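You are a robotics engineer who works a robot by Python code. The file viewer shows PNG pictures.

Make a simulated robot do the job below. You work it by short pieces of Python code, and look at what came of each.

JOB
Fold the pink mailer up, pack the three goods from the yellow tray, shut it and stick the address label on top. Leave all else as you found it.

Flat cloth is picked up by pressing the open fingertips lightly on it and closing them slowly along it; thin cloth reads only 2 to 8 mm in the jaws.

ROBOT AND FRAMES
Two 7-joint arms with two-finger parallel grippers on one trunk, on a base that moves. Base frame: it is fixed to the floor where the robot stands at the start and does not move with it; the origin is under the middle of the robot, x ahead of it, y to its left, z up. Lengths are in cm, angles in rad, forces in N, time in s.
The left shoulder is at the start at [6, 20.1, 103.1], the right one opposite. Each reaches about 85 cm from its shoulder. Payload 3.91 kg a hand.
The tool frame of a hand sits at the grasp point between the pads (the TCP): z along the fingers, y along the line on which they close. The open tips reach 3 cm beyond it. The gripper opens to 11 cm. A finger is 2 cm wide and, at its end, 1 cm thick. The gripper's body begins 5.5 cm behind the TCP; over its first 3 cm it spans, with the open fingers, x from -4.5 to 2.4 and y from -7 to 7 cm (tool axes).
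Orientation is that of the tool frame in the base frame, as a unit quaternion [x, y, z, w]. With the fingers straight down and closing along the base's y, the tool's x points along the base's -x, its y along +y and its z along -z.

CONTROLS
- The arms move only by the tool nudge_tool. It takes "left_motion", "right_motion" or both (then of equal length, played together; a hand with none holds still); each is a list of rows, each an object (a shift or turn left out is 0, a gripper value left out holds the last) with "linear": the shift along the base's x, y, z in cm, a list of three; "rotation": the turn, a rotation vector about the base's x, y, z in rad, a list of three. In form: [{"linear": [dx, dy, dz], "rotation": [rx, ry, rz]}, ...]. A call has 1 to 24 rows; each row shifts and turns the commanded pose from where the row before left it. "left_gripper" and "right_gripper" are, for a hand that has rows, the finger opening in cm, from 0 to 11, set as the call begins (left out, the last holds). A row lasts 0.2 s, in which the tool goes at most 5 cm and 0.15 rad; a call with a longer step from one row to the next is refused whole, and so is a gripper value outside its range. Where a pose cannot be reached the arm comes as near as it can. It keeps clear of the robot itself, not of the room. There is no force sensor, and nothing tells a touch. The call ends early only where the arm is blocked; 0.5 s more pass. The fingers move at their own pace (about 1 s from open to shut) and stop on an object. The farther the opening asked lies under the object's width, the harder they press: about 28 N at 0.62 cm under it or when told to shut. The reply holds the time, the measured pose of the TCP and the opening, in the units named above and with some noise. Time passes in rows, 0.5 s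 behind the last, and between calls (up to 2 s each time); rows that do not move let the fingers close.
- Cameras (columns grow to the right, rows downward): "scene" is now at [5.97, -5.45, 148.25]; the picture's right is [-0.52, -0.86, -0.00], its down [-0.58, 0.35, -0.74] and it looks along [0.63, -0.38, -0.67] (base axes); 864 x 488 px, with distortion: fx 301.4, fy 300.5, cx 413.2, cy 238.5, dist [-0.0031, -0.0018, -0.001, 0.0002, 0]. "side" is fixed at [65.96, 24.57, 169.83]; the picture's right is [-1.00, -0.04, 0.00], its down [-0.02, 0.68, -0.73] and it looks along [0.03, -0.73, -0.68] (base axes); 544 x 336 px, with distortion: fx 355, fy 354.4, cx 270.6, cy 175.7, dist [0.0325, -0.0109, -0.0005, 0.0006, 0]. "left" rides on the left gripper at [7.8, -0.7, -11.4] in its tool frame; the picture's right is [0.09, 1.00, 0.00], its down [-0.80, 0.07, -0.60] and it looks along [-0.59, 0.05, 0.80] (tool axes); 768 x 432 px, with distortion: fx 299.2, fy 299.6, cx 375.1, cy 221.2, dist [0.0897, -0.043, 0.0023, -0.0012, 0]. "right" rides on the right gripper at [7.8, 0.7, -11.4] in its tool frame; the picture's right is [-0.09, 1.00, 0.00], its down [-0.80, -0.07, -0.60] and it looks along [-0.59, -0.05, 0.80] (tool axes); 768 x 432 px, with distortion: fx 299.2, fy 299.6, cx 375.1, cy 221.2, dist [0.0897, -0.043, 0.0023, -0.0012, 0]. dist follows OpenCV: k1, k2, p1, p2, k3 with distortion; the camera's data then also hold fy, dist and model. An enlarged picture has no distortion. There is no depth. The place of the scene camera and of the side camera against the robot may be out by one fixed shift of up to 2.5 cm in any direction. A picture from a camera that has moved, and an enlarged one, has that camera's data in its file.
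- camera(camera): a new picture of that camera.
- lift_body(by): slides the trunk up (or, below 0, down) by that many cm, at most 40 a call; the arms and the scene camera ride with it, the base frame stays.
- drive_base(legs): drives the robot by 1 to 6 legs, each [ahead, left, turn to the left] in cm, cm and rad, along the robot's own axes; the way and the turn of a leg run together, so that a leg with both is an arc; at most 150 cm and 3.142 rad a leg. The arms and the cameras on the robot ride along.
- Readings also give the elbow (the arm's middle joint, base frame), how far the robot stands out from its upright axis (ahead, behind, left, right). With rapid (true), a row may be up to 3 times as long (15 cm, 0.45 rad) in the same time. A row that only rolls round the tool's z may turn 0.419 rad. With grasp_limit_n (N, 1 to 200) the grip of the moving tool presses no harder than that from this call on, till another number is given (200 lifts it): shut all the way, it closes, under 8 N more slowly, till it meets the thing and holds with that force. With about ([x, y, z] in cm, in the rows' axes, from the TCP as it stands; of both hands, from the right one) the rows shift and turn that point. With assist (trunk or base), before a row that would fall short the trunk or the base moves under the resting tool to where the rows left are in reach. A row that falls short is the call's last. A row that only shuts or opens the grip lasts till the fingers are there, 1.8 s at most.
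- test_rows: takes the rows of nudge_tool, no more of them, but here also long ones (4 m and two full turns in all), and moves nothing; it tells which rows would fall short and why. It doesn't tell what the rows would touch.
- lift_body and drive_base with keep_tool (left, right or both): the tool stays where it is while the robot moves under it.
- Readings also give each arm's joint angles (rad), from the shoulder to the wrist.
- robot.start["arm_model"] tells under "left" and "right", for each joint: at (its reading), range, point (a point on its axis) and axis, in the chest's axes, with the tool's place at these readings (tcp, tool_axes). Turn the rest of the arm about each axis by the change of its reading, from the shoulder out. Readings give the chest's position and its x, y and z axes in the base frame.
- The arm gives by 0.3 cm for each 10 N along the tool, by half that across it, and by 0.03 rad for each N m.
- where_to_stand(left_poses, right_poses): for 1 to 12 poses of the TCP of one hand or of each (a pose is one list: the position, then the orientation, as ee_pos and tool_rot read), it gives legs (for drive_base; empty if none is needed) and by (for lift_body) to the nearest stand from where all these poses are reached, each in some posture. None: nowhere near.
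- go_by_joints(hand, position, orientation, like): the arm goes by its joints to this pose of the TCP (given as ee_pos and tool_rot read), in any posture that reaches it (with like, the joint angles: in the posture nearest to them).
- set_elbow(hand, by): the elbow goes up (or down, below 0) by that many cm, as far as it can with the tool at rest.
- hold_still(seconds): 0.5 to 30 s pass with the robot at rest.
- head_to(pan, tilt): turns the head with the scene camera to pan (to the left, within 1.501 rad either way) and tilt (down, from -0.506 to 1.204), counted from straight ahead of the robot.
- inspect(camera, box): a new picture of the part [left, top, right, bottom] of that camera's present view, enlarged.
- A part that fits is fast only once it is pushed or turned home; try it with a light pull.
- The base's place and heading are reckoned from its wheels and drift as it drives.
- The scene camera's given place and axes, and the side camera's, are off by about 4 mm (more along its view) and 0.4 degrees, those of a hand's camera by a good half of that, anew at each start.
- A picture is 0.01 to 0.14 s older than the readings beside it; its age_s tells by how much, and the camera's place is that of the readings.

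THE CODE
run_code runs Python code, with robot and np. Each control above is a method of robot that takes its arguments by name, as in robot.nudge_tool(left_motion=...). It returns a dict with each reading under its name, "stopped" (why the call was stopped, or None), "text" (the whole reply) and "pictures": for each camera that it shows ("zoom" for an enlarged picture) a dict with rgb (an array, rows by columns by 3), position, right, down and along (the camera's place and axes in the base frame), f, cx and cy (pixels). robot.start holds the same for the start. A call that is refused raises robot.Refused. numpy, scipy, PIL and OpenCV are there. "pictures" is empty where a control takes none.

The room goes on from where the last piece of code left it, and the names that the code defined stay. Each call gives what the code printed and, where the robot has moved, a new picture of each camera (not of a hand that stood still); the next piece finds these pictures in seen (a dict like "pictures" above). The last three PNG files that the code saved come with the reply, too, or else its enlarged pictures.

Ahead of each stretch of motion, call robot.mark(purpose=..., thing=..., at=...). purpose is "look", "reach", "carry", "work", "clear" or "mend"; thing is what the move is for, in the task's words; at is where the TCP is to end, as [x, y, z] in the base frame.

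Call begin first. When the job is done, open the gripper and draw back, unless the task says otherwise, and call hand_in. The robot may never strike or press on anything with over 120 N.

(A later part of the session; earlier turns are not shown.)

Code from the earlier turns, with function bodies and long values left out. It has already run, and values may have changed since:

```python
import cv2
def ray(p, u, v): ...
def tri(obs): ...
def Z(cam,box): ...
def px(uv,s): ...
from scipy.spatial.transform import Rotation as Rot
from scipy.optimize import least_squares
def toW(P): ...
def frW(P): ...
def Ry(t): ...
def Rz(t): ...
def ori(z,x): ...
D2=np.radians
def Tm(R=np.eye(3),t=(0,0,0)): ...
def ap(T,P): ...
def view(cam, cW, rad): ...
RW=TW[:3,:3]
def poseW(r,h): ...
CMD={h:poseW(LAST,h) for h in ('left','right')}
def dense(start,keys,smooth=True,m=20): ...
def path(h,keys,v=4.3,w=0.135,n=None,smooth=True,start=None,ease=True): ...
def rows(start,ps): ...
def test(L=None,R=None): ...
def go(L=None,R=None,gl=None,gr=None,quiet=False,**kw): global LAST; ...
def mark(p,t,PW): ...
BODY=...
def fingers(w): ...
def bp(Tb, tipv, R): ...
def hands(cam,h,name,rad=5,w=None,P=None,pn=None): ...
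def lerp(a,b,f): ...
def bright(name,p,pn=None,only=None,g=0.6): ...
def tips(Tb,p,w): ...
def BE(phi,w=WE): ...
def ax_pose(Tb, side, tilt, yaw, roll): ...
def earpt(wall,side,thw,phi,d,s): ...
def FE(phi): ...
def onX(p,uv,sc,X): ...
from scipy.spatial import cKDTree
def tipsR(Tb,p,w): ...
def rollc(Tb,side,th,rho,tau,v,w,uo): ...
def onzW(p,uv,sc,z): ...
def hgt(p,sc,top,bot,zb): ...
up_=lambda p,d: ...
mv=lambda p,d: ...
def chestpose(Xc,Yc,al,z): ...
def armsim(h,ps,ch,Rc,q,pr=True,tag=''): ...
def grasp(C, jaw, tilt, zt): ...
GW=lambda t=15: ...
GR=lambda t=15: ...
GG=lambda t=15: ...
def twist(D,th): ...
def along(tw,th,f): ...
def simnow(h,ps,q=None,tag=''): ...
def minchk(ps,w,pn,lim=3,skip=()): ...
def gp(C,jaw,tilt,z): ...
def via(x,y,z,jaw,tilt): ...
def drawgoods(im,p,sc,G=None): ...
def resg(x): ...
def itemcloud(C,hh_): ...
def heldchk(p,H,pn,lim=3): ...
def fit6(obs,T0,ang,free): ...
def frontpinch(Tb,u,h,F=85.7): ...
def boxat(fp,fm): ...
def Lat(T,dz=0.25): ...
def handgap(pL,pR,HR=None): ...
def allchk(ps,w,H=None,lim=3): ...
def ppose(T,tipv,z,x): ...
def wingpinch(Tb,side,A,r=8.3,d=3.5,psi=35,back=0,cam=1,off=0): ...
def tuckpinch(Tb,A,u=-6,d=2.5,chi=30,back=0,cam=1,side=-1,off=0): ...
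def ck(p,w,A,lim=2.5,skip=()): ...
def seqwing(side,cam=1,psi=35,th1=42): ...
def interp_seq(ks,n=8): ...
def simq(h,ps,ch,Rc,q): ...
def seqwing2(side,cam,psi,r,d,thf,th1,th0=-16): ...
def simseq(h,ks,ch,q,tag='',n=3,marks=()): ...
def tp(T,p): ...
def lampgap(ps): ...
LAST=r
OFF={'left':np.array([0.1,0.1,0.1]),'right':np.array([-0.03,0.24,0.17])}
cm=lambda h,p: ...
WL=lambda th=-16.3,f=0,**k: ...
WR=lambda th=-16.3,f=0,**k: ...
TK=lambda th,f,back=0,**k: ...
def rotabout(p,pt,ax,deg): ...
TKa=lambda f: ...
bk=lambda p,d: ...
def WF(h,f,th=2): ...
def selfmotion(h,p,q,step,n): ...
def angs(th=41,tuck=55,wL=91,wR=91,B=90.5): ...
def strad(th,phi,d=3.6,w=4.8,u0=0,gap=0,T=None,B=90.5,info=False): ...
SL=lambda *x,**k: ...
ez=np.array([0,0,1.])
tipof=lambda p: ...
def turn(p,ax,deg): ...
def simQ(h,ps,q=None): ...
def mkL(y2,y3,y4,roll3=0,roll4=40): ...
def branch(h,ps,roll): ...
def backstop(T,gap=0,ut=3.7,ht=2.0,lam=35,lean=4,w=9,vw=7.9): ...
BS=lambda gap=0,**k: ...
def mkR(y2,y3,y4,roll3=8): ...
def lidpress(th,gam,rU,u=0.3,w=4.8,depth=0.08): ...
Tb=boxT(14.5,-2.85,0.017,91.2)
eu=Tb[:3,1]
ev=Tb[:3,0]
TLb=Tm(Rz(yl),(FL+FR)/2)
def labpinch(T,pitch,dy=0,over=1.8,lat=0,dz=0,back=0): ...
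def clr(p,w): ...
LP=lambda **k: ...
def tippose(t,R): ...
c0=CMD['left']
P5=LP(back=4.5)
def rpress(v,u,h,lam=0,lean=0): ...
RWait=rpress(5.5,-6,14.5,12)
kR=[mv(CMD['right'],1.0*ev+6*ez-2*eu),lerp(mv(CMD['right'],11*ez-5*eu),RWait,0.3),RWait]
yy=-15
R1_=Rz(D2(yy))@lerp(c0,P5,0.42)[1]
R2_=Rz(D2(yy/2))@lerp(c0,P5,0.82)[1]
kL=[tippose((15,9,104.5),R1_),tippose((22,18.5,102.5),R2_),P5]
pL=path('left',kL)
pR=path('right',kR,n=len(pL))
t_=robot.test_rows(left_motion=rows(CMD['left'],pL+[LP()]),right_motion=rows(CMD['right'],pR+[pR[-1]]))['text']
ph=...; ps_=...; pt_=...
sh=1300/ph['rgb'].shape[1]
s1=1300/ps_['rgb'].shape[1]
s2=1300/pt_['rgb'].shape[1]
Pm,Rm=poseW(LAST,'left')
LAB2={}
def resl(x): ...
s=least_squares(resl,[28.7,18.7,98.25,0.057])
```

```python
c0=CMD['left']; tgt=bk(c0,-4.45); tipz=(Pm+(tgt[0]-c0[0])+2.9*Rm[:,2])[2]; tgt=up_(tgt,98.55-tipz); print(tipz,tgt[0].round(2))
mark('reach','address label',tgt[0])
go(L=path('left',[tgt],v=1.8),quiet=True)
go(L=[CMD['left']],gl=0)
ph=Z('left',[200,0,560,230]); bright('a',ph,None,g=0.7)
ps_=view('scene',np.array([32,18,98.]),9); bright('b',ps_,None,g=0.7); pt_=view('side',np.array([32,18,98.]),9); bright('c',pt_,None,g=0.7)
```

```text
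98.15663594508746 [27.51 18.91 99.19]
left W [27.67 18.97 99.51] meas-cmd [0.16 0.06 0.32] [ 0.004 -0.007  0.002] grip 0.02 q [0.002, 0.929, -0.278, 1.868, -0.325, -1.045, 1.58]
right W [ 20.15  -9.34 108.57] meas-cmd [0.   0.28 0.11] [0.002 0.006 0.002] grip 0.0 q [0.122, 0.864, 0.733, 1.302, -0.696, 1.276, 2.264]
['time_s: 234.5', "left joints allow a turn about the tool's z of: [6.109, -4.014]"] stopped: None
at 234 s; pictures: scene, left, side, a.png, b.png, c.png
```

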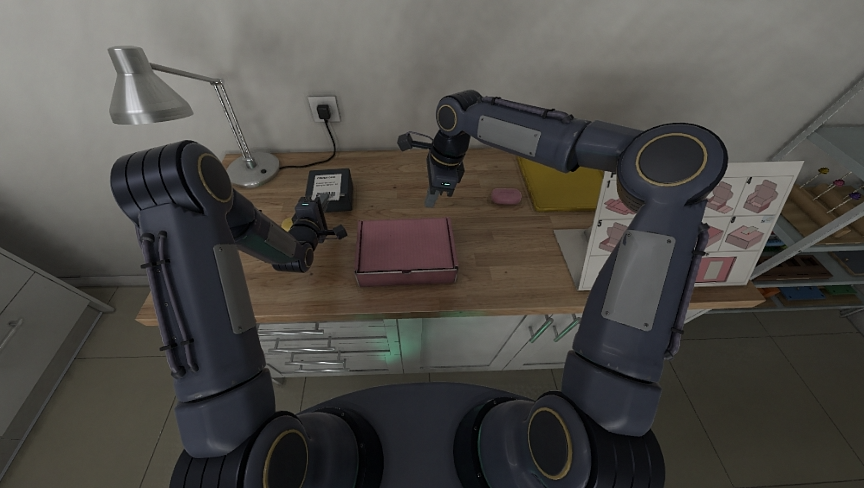

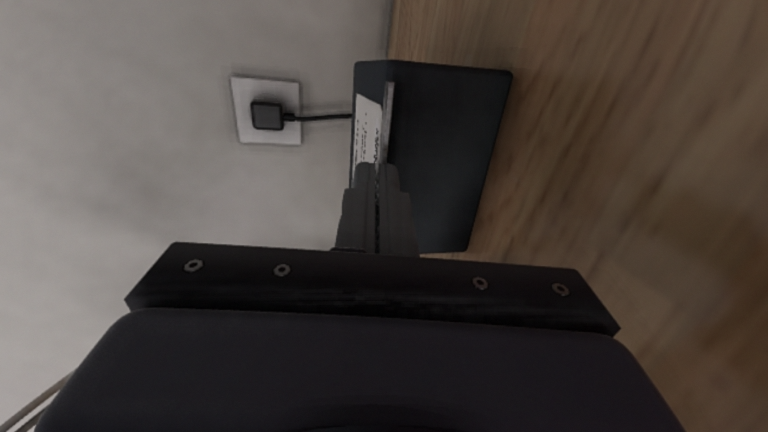

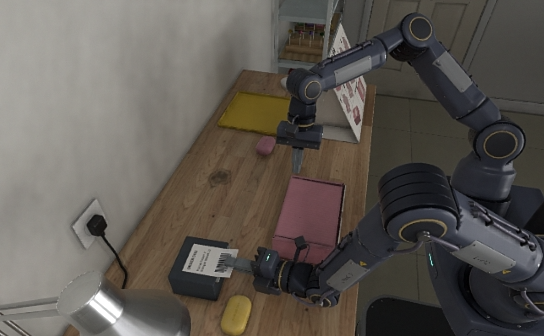

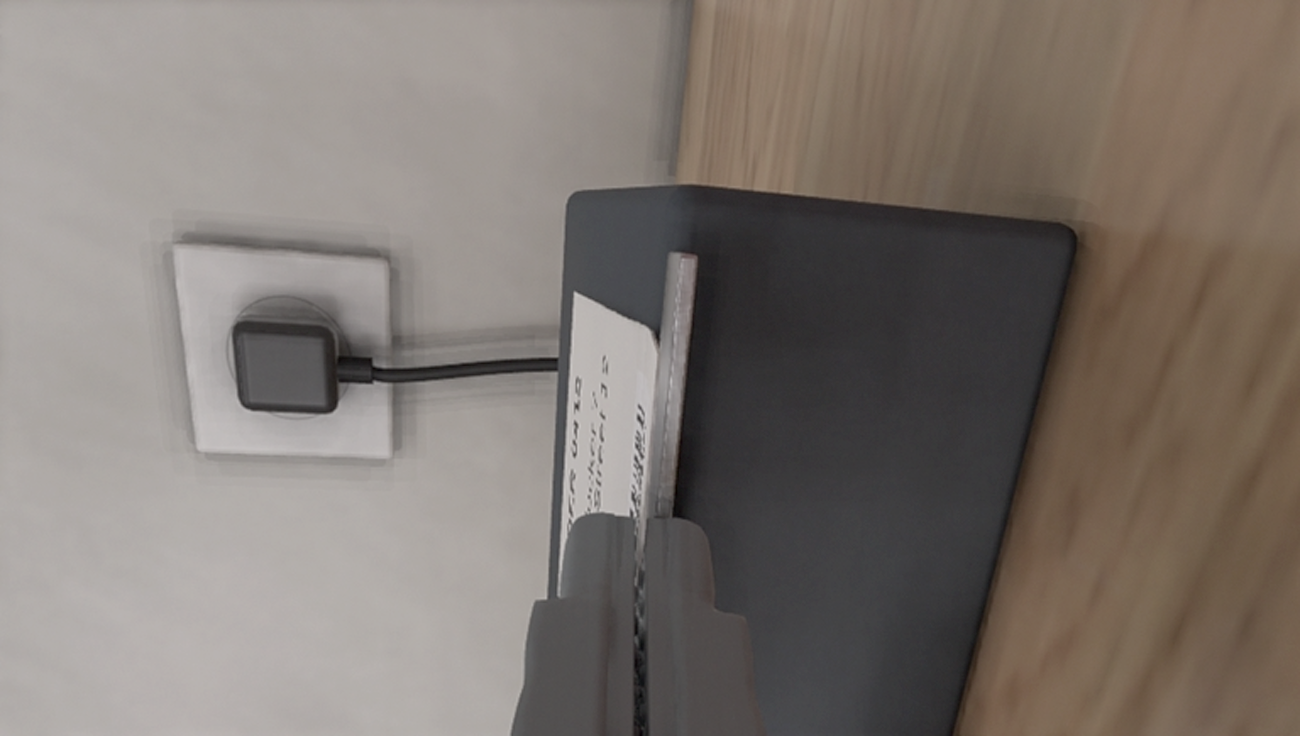

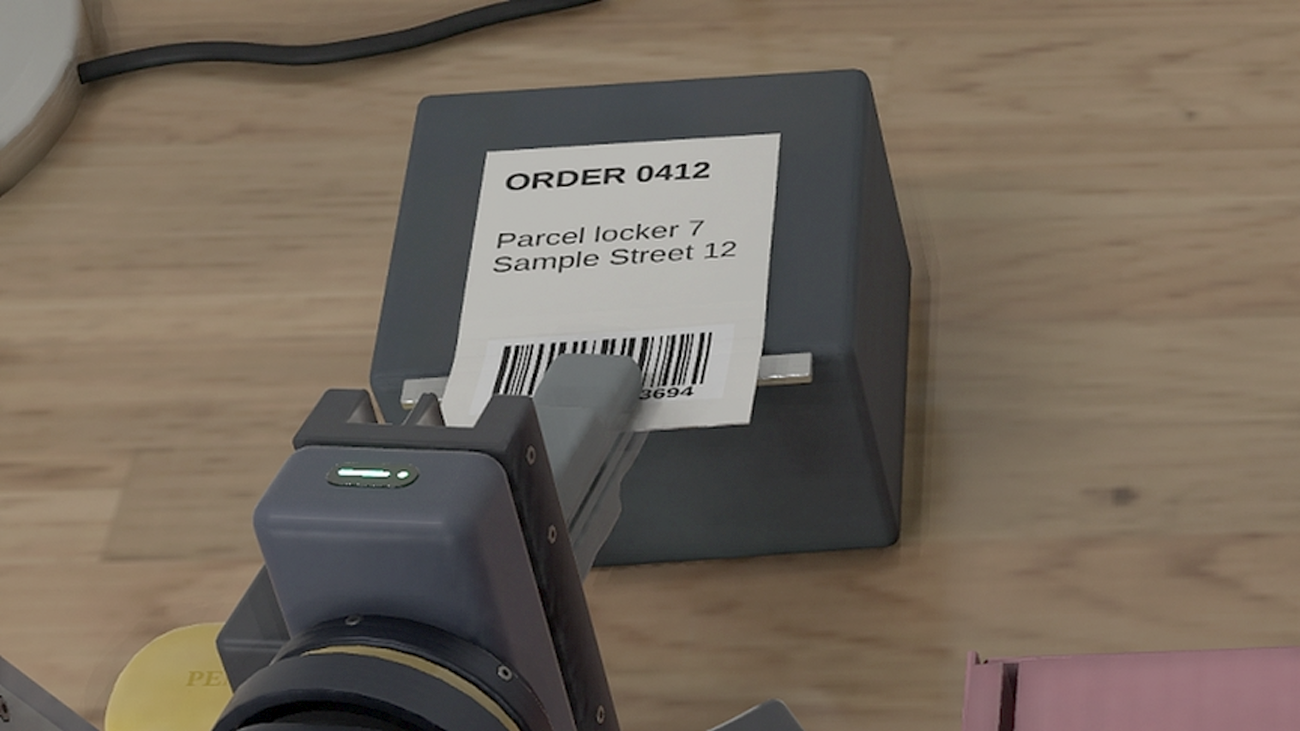

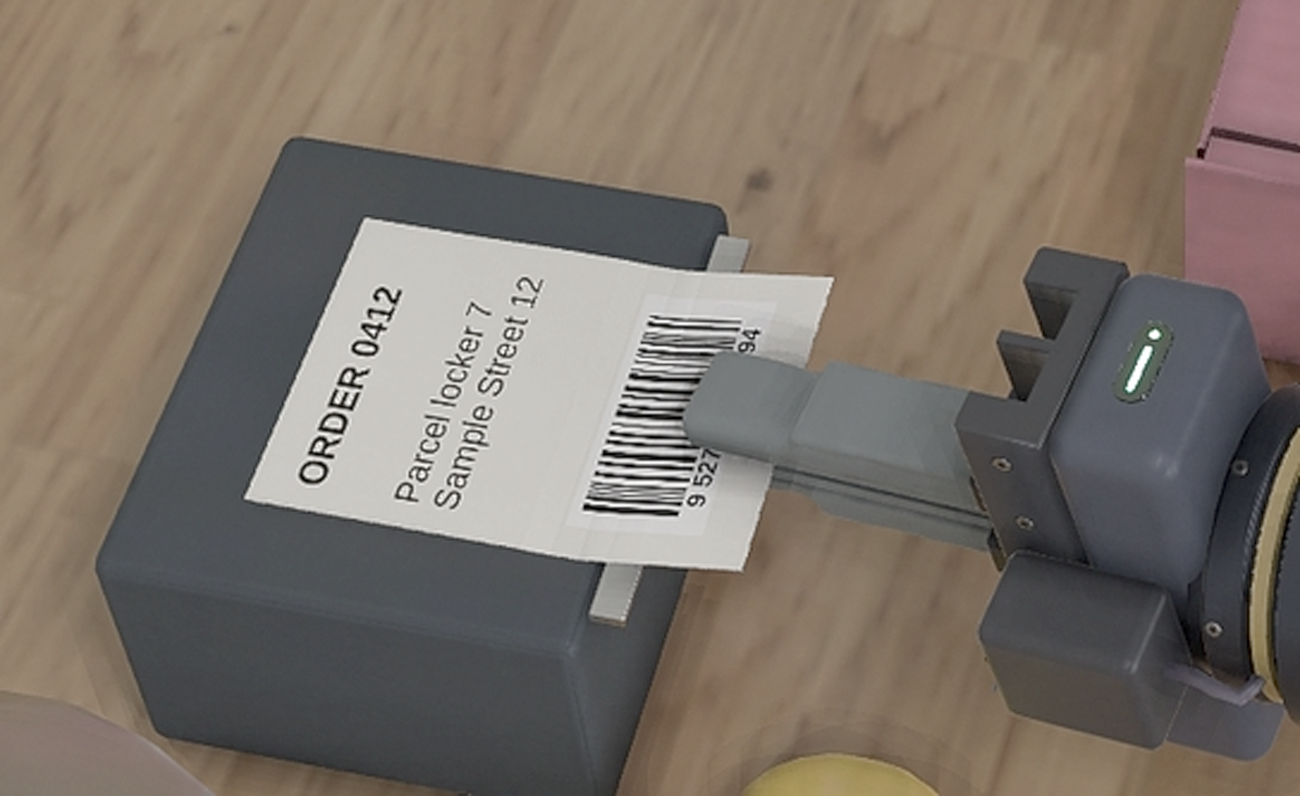

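```python
LG=CMD['left']; tip0=LG[0]+2.9*LG[1][:,2]; el=TLb[:3,0]; ul=TLb[:3,1]; zl0=98.4-0.2
def peel(s,al,pitch):
    R=Rot.from_rotvec(ul*D2(pitch-12)).as_matrix()@LG[1]
    t=np.array([tip0[0],tip0[1],zl0])+el*s*(1-np.cos(D2(al)))+ez*s*np.sin(D2(al)); return (t-2.9*R[:,2],R)
print(tip0.round(2))
kp=[peel(3.2,18,15),peel(4.2,25,20),peel(5.5,31,25)]
mark('work','address label, peeled off the dispenser',peel(10.5,40,32)[0])
go(L=path('left',kp,v=0.8,w=0.06,ease=False))
ph=Z('left',[200,0,560,230]); bright('a',ph,None,g=0.7)
pt_=view('side',np.array([33,18,99.]),9); bright('c',pt_,None,g=0.7)
```

```text
[30.33 18.57 98.59]
left W [ 28.74  19.11 102.2 ] meas-cmd [ 0.24  0.14 -0.04] [ 0.011  0.005 -0.   ] grip 0.02 q [-0.072, 0.768, -0.288, 1.822, -0.361, -0.595, 1.681]
right W [ 20.13  -9.33 108.57] meas-cmd [-0.01  0.29  0.11] [0.002 0.006 0.002] grip 0.0 q [0.124, 0.864, 0.731, 1.304, -0.696, 1.274, 2.265]
['time_s: 235.8', "left joints allow a turn about the tool's z of: [6.283, -4.189]"] stopped: None
at 236 s; pictures: scene, left, side, a.png, c.png
```

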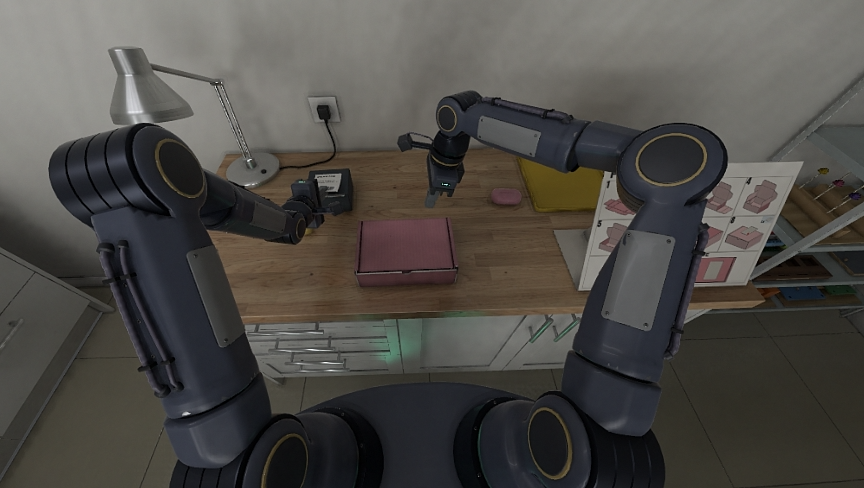

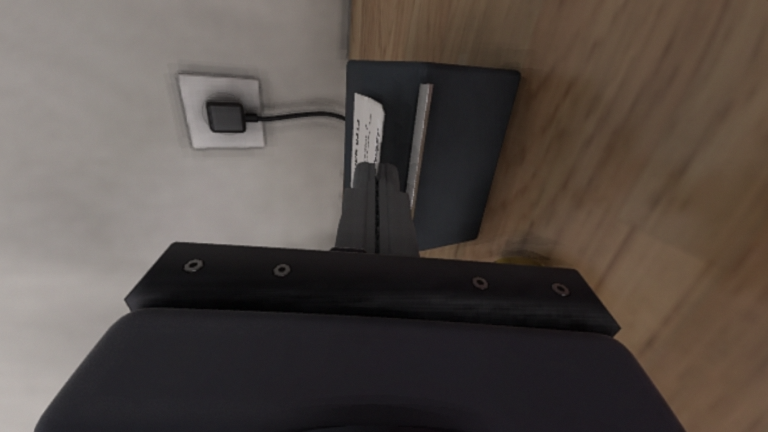

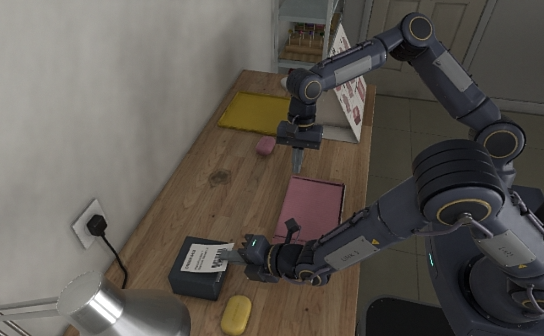

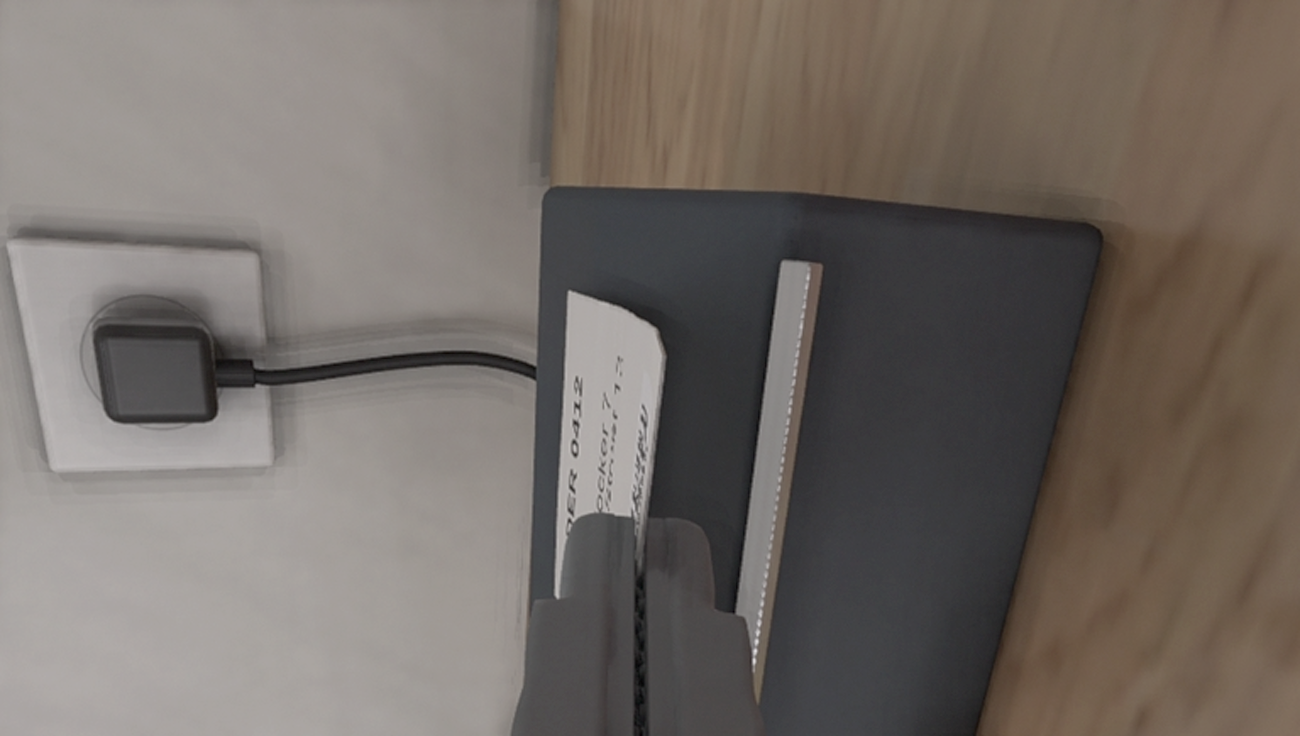

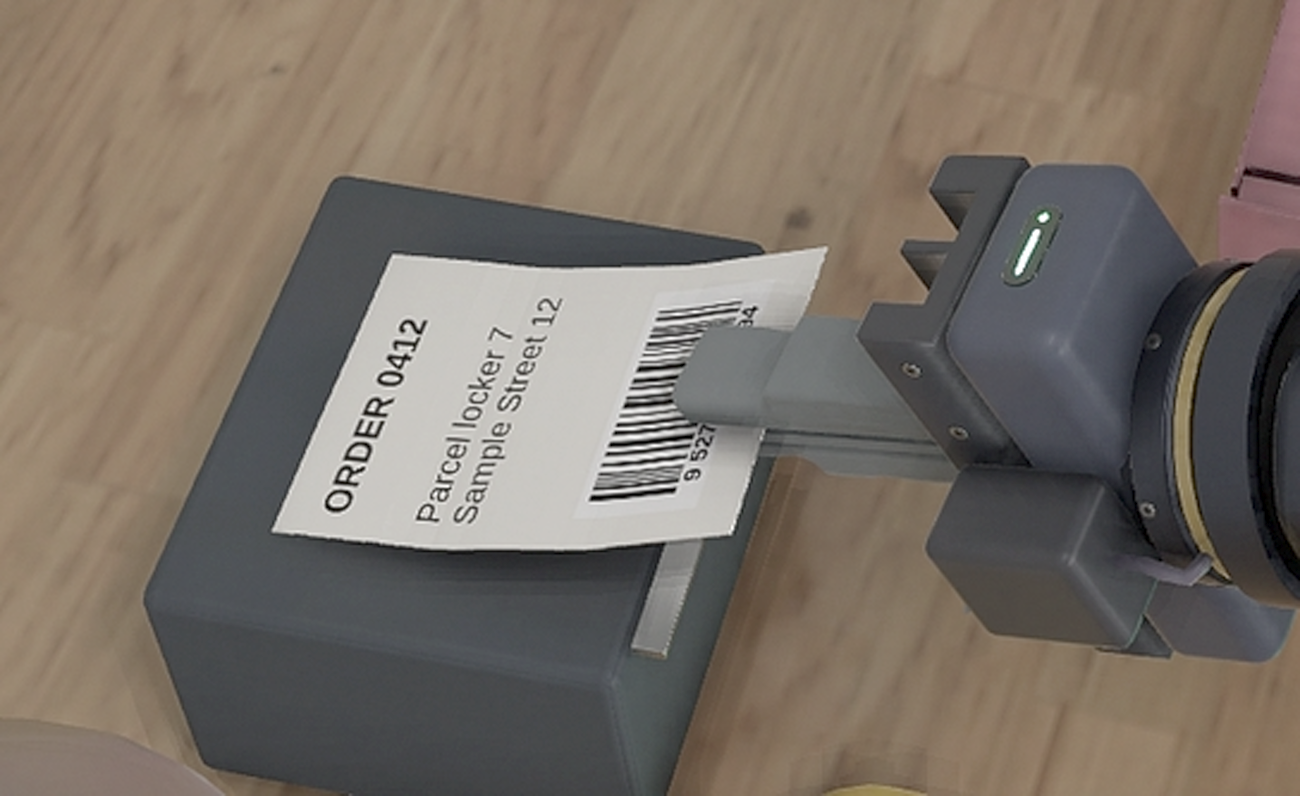

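```python
def lift(dx,z,pitch):
    R=Rot.from_rotvec(ul*D2(pitch-12)).as_matrix()@LG[1]; t=np.array([tip0[0],tip0[1],zl0+z])+el*dx; return (t-2.9*R[:,2],R)
kp=[lift(1.15,4.3,27),lift(1.6,5.8,27),lift(1.7,7.5,24)]
go(L=path('left',kp,v=1.1,w=0.06,ease=False))
ph=Z('left',[200,0,560,230]); bright('a',ph,None,g=0.7)
ps_=view('scene',np.array([35,18,102.]),9); bright('b',ps_,None,g=0.7); pt_=view('side',np.array([34,18,101.]),9); bright('c',pt_,None,g=0.7)
```

```text
left W [ 29.53  19.29 106.99] meas-cmd [0.14 0.27 0.13] [ 0.006  0.006 -0.001] grip 0.02 q [-0.082, 0.668, -0.257, 1.799, -0.382, -0.485, 1.693]
right W [ 20.14  -9.32 108.58] meas-cmd [-0.    0.3   0.12] [0.002 0.006 0.002] grip 0.0 q [0.122, 0.864, 0.731, 1.304, -0.696, 1.274, 2.264]
['time_s: 237.2', "left joints allow a turn about the tool's z of: [6.283, -4.189]"] stopped: None
at 237 s; pictures: scene, left, side, a.png, b.png, c.png
```

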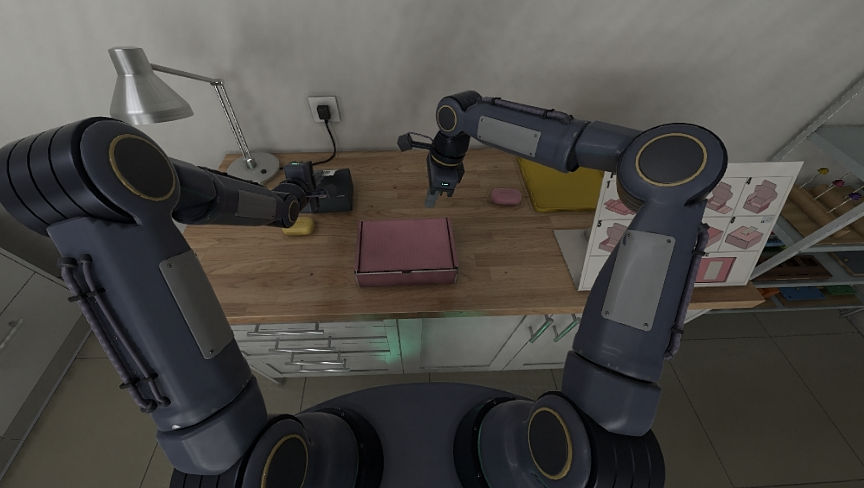

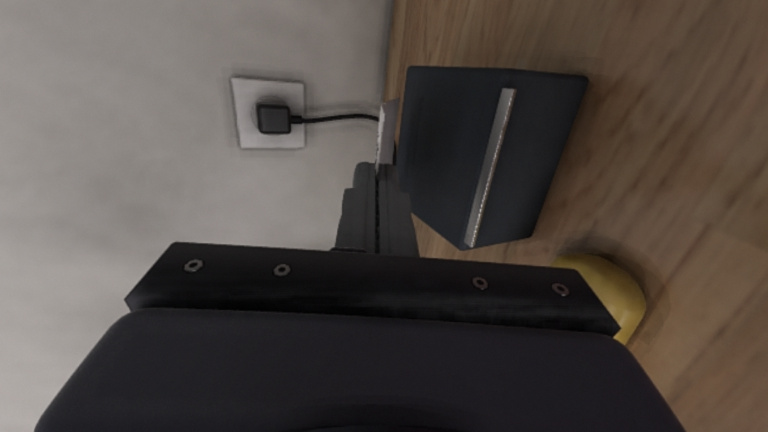

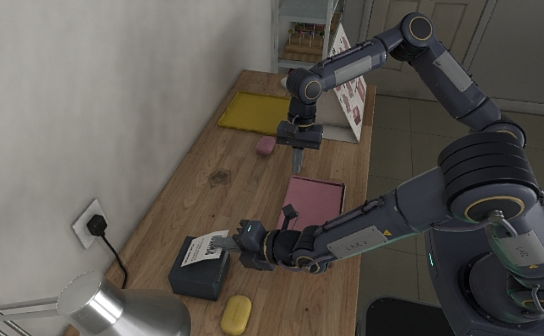

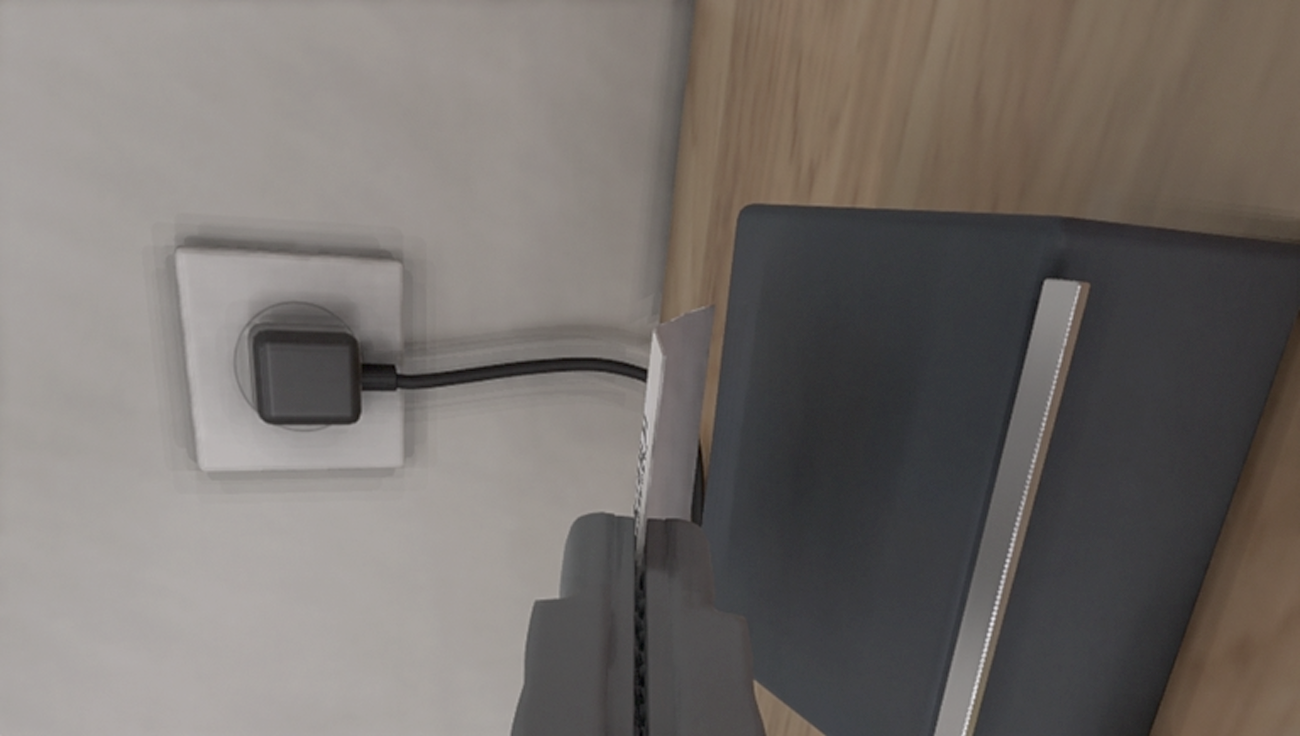

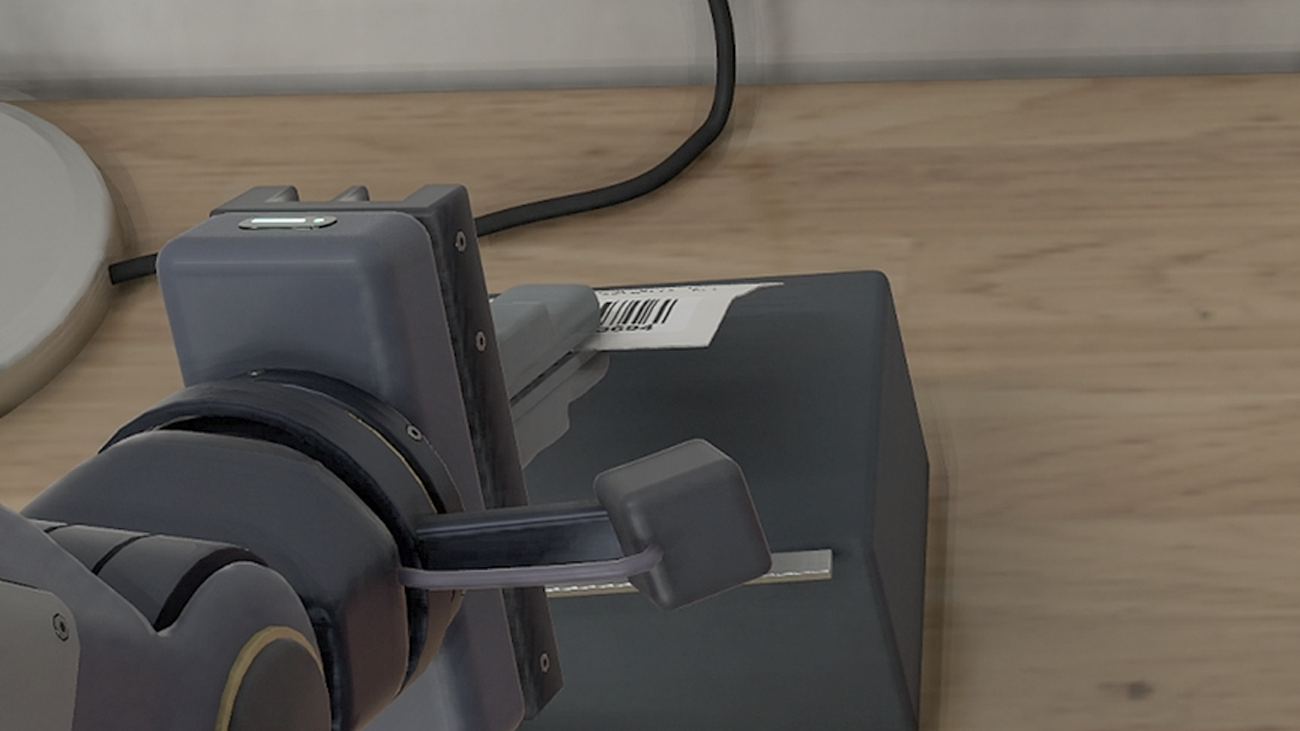

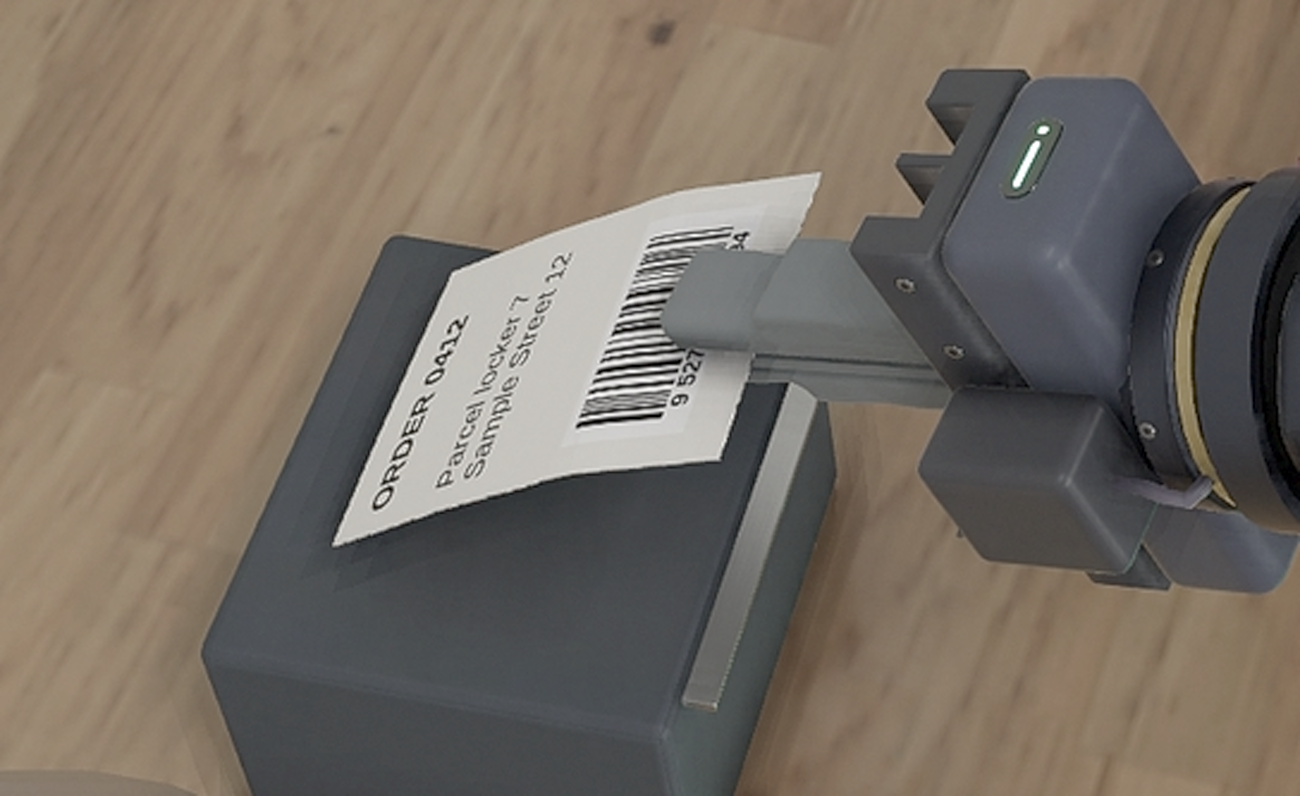

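```python
sh=1300/ph['rgb'].shape[1]; s1=1300/ps_['rgb'].shape[1]; s2=1300/pt_['rgb'].shape[1]
Pm,Rm=poseW(LAST,'left')
def shifted(p,d): q=dict(p); q['position']=np.array(p['position'])+RW@np.array(d,float); return q
pts=shifted(pt_,(0.2,0.3,0.15))
for n,o in (('FR',[(ph,(664,357),sh),(ps_,(710,346),s1),(pts,(821,173),s2)]),('BR',[(ph,(714,305),sh),(ps_,(783,284),s1),(pts,(453,271),s2)]),('KR',[(ph,(653,331),sh),(ps_,(733,298),s1),(pts,(677,192),s2)])):
    X,r_=tri([(p,*px(uv,s)) for p,uv,s in o]); print(n,toW(X).round(2),r_,'tool',((toW(X)-Pm)@Rm).round(2))
```

```text
FR [ 30.69  15.09 106.36] [0.05 0.08 0.03] tool [4.   0.17 1.81]
BR [ 40.13  15.68 100.32] [0.02 0.12 0.12] tool [ 2.06  1.78 12.74]
KR [ 34.16  15.32 104.84] [0.02 0.07 0.06] tool [3.32 0.12 5.54]
at 237 s; pictures: none, as the robot has not moved
```

```python
Hh=cv2.getPerspectiveTransform(np.float32([(402,485),(738,475),(652,665),(329,675)]),np.float32([(7.95,12.1),(7.95,-12.1),(-7.95,-12.1),(-7.95,12.1)]))
print(cv2.perspectiveTransform(np.float32([[(533,506),(640,503),(581,643),(477,646)]]),Hh)[0].round(2))
aL=np.array([-0.18,0,0.984]); aL/=np.linalg.norm(aL); Rlab=np.stack([aL,np.cross([0,-1,0],aL),[0,-1,0]],1)   # label axes in the tool frame
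pin=np.array([0.26,0.1,1.13])+1.8*aL   # label centre line at the fingertips
ULAB=-2.0; lidz=lambda v: 98.87-(7.6-v)*0.034
def lay(v,h,pitch,u=ULAB):
    R=Tb[:3,:3]@Ry(D2(pitch))@Rlab.T; t=ap(Tb,[v,u,0]); t[2]=lidz(v)+h; return (t-R@pin-np.array([0.15,0.15,0.05]),R)
def labcloud(droop=1.75):
    P=[]
    for s_ in np.linspace(-1.8,9.35,12):
        for w_ in np.linspace(-3.8,3.8,7): P.append(pin+aL*s_+Rlab[:,1]*w_+np.array([0,1,0])*droop*max(0,s_-2)/7.35)
    return np.array(P)
HL=labcloud()
for pitch in (18,22,26):
    p_=lay(0,6,pitch); e=ap(np.linalg.inv(Tb),HL[-4]@p_[1].T+p_[0]+np.array([0.15,0.15,0.05])); print(pitch,'far edge',e.round(2),'height over lid',round(e[2]+91.2-lidz(5.8),2))
Lh=lay(-2.2,7.0,22)
kL=[tippose((24,11,106.3),lerp(CMD['left'],Lh,0.4)[1]),Lh]
down=[lay(-2.2,5.2,22),lay(-2.8,3.9,25),lay(-3.3,2.3,28)]
ds=dense(CMD['left'],kL); print(allchk(ds,0.1,HL,lim=3)); print(min(handgap(p_,CMD['right']) for p_ in ds), min(cKDTree(np.vstack([BODY,fingers(0)])@CMD['right'][1].T+CMD['right'][0]).query(HL@p_[1].T+p_[0])[0].min() for p_ in ds))
print(allchk(down,0.1,lim=3))
pL=path('left',kL,v=3.3); out=[bk(down[-1],1.5),bk(down[-1],3),mv(bk(down[-1],3.5),(0,3,3))]
Q,E=simQ('left',interp_seq([CMD['left']]+pL+down+out,2)); print(Q[1::4].round(1),E.max().round(2)); test(L=pL+down+out)
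```

```text
[[ 5.91  1.93]
 [ 5.9  -5.83]
 [-5.82 -5.97]
 [-5.81  1.79]]
18 far edge [ 8.35 -2.    8.86] height over lid 1.25
22 far edge [ 8.01 -2.    8.29] height over lid 0.68
26 far edge [ 7.64 -2.    7.74] height over lid 0.13
({'item-OBST': (2.0, 0), 'item-B': (2.0, 37), 'item-lid': (1.8, 40)}, 41)
3.924256102295488 3.1563783143908144
({'fing-F': (2.6, 2), 'fing-lid': (1.5, 2), 'fing-tuck': (2.7, 2)}, 3)
[[-0.1  0.7 -0.3  1.9 -0.3 -0.5  1.7]
 [-0.3  0.6 -0.3  2.  -0.1 -0.6  1.6]
 [-0.4  0.6 -0.4  2.2  0.  -0.7  1.5]
 [-0.6  0.6 -0.3  2.3  0.3 -0.8  1.4]
 [-0.8  0.7 -0.3  2.3  0.5 -0.9  1.4]
 [-0.9  0.8 -0.2  2.3  0.6 -1.   1.3]
 [-0.9  0.8 -0.2  2.3  0.6 -1.   1.4]
 [-0.9  0.8 -0.2  2.4  0.6 -1.   1.4]
 [-0.9  0.6 -0.2  2.5  0.7 -0.9  1.3]] 0.0
17 rows: every row is in reach
at 237 s; pictures: scene, side
```

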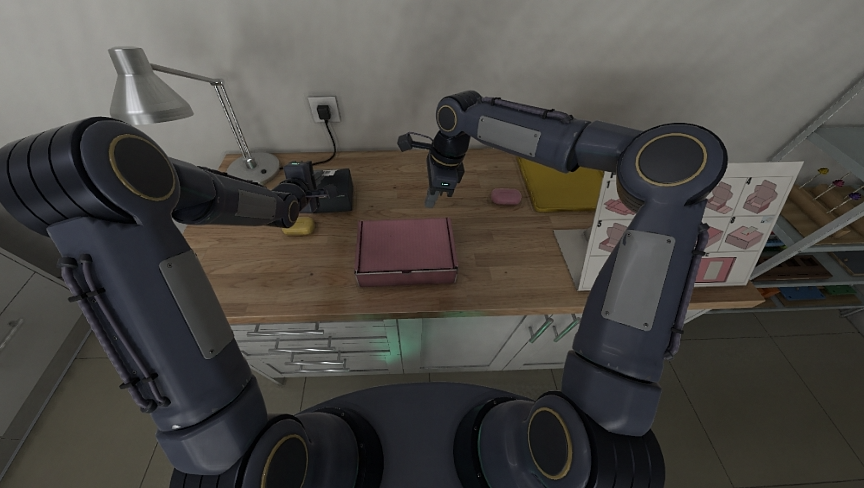

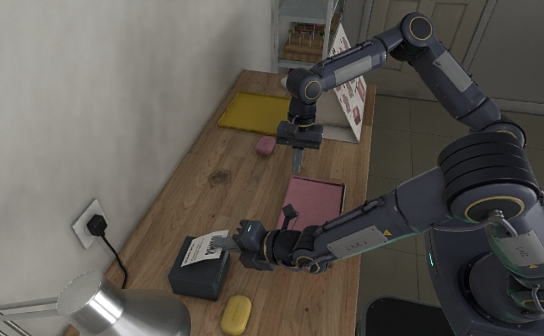

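```python
kL=[tippose((24,11,106.8),lerp(CMD['left'],Lh,0.4)[1]),mv(Lh,(1.5,2.5,0.7)),Lh]
mark('carry','address label',down[-1][0])
go(L=path('left',kL,v=3.0))
ph=Z('left',[200,0,560,230]); bright('a',ph,None,g=0.7)
ps_=view('scene',ap(Tb,[0,-1,9]),11); bright('b',ps_,None,g=0.7); pr_=robot.camera(camera='right')['pictures']['right']; bright('c',pr_,None,g=0.7)
```

```text
left W [  9.56  -4.45 106.53] meas-cmd [ 0.01  0.17 -0.12] [0.009 0.002 0.001] grip 0.02 q [-0.935, 0.752, -0.265, 2.321, 0.648, -0.969, 1.358]
right W [ 20.15  -9.35 108.56] meas-cmd [0.01 0.27 0.1 ] [0.002 0.006 0.002] grip 0.0 q [0.122, 0.866, 0.731, 1.3, -0.696, 1.276, 2.264]
['time_s: 240.0', "left joints allow a turn about the tool's z of: [2.967, -3.491]"] stopped: None
at 240 s; pictures: scene, left, side, a.png, b.png, c.png
```

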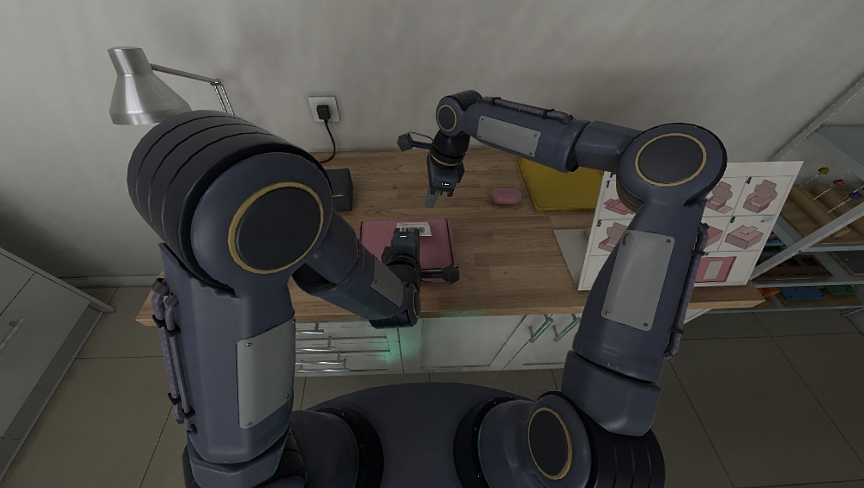

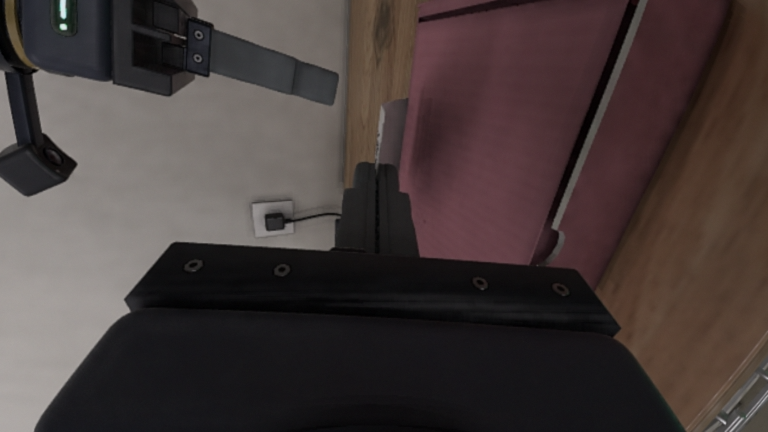

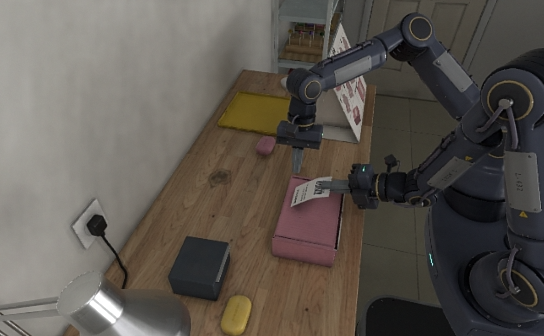

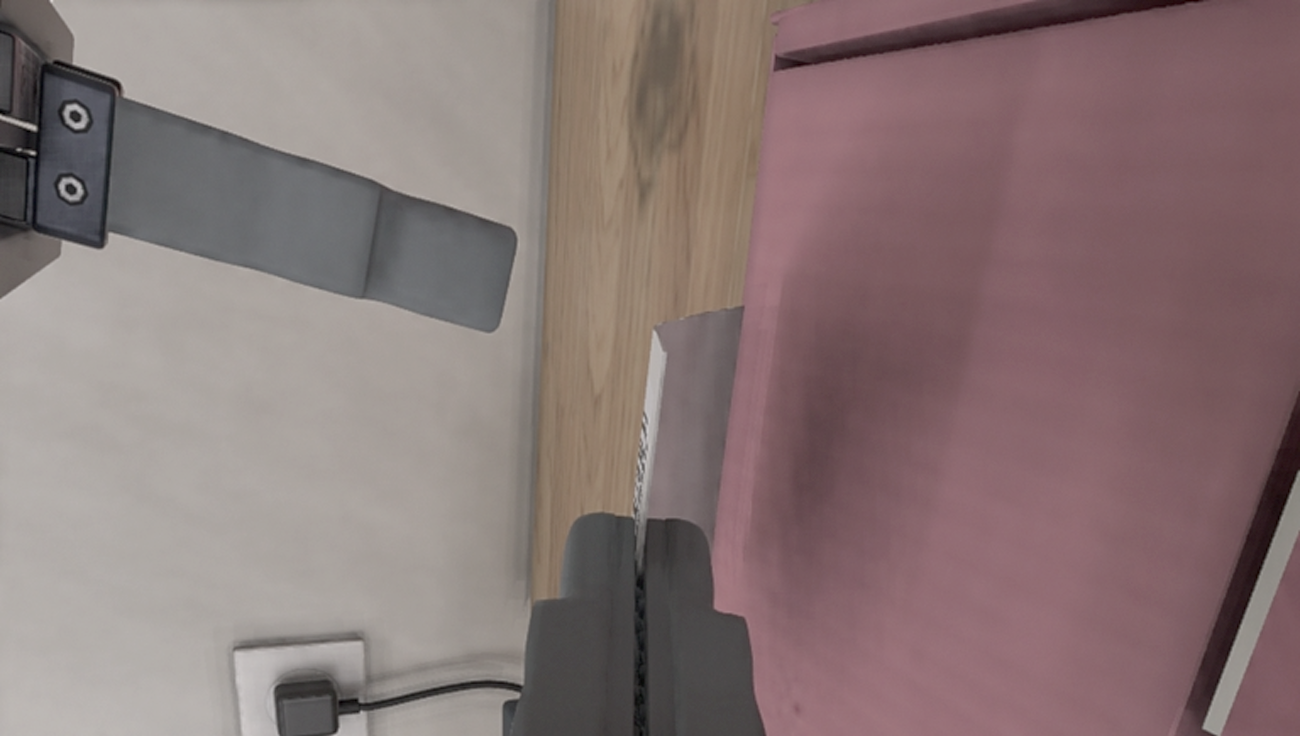

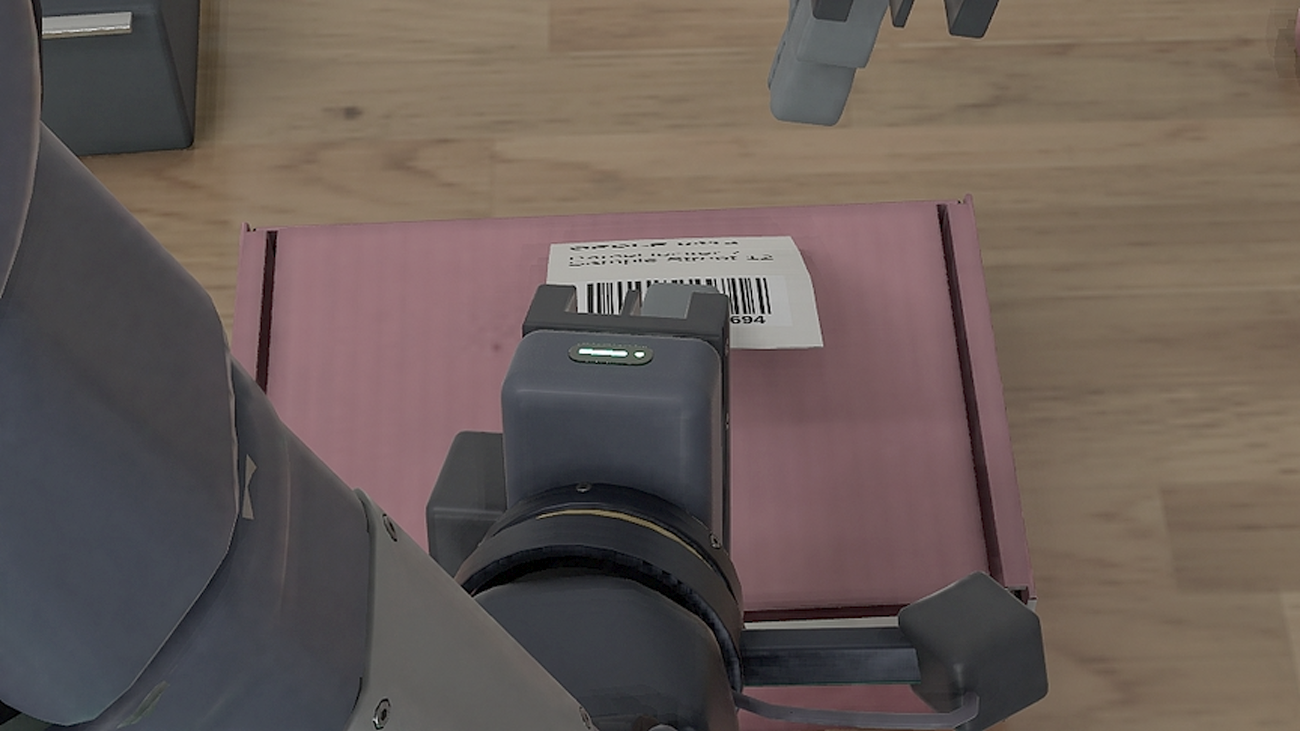

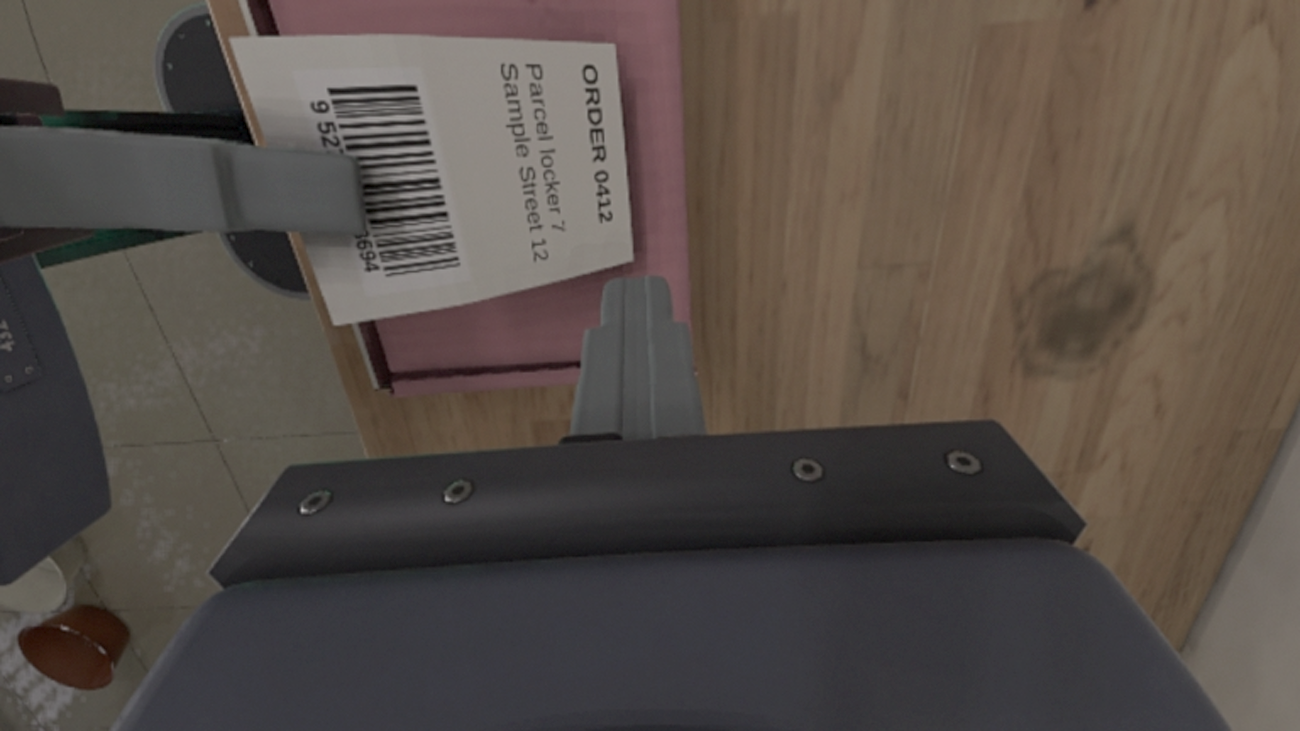

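```python
sh=1300/ph['rgb'].shape[1]; s1=1300/ps_['rgb'].shape[1]; s3=1300/768; Ti=np.linalg.inv(Tb)
for n,o in (('BR',[(ph,(744,306),sh),(ps_,(791,236),s1),(pr_,(633,261),s3)]),('BL',[(ps_,(551,243),s1),(pr_,(615,44),s3)]),('FR',[(ph,(665,352),sh),(ps_,(823,346),s1),(pr_,(334,324),s3)]),('lid back right',[(ph,(775,70),sh),(ps_,(937,204),s1)])):
    X,r_=tri([(p,*px(uv,s)) for p,uv,s in o]); print(n,ap(Ti,toW(X)).round(2),r_)
for uv in ((278,231),(937,204)): print('scene lid back',ap(Ti,onzW(ps_,uv,s1,98.8)).round(2))
for uv in ((678,0),(690,300),(395,381)): print('right cam lid',ap(Ti,onzW(pr_,uv,s3,98.75)).round(2))
```

```text
BR [ 5.25 -5.69  8.62] [0.07 0.05 0.05]
BL [5.29 1.88 8.61] [0.02 0.02]
FR [-3.99 -5.71 14.87] [0.02 0.04 0.04]
lid back right [  7.37 -10.63   7.38] [0.07 0.07]
scene lid back [ 7.09 10.74  7.6 ]
scene lid back [  7.18 -10.66   7.6 ]
right cam lid [7.63 3.11 7.55]
right cam lid [ 7.68 -7.92  7.55]
right cam lid [ -6.91 -10.96   7.55]
at 240 s; pictures: none, as the robot has not moved
```

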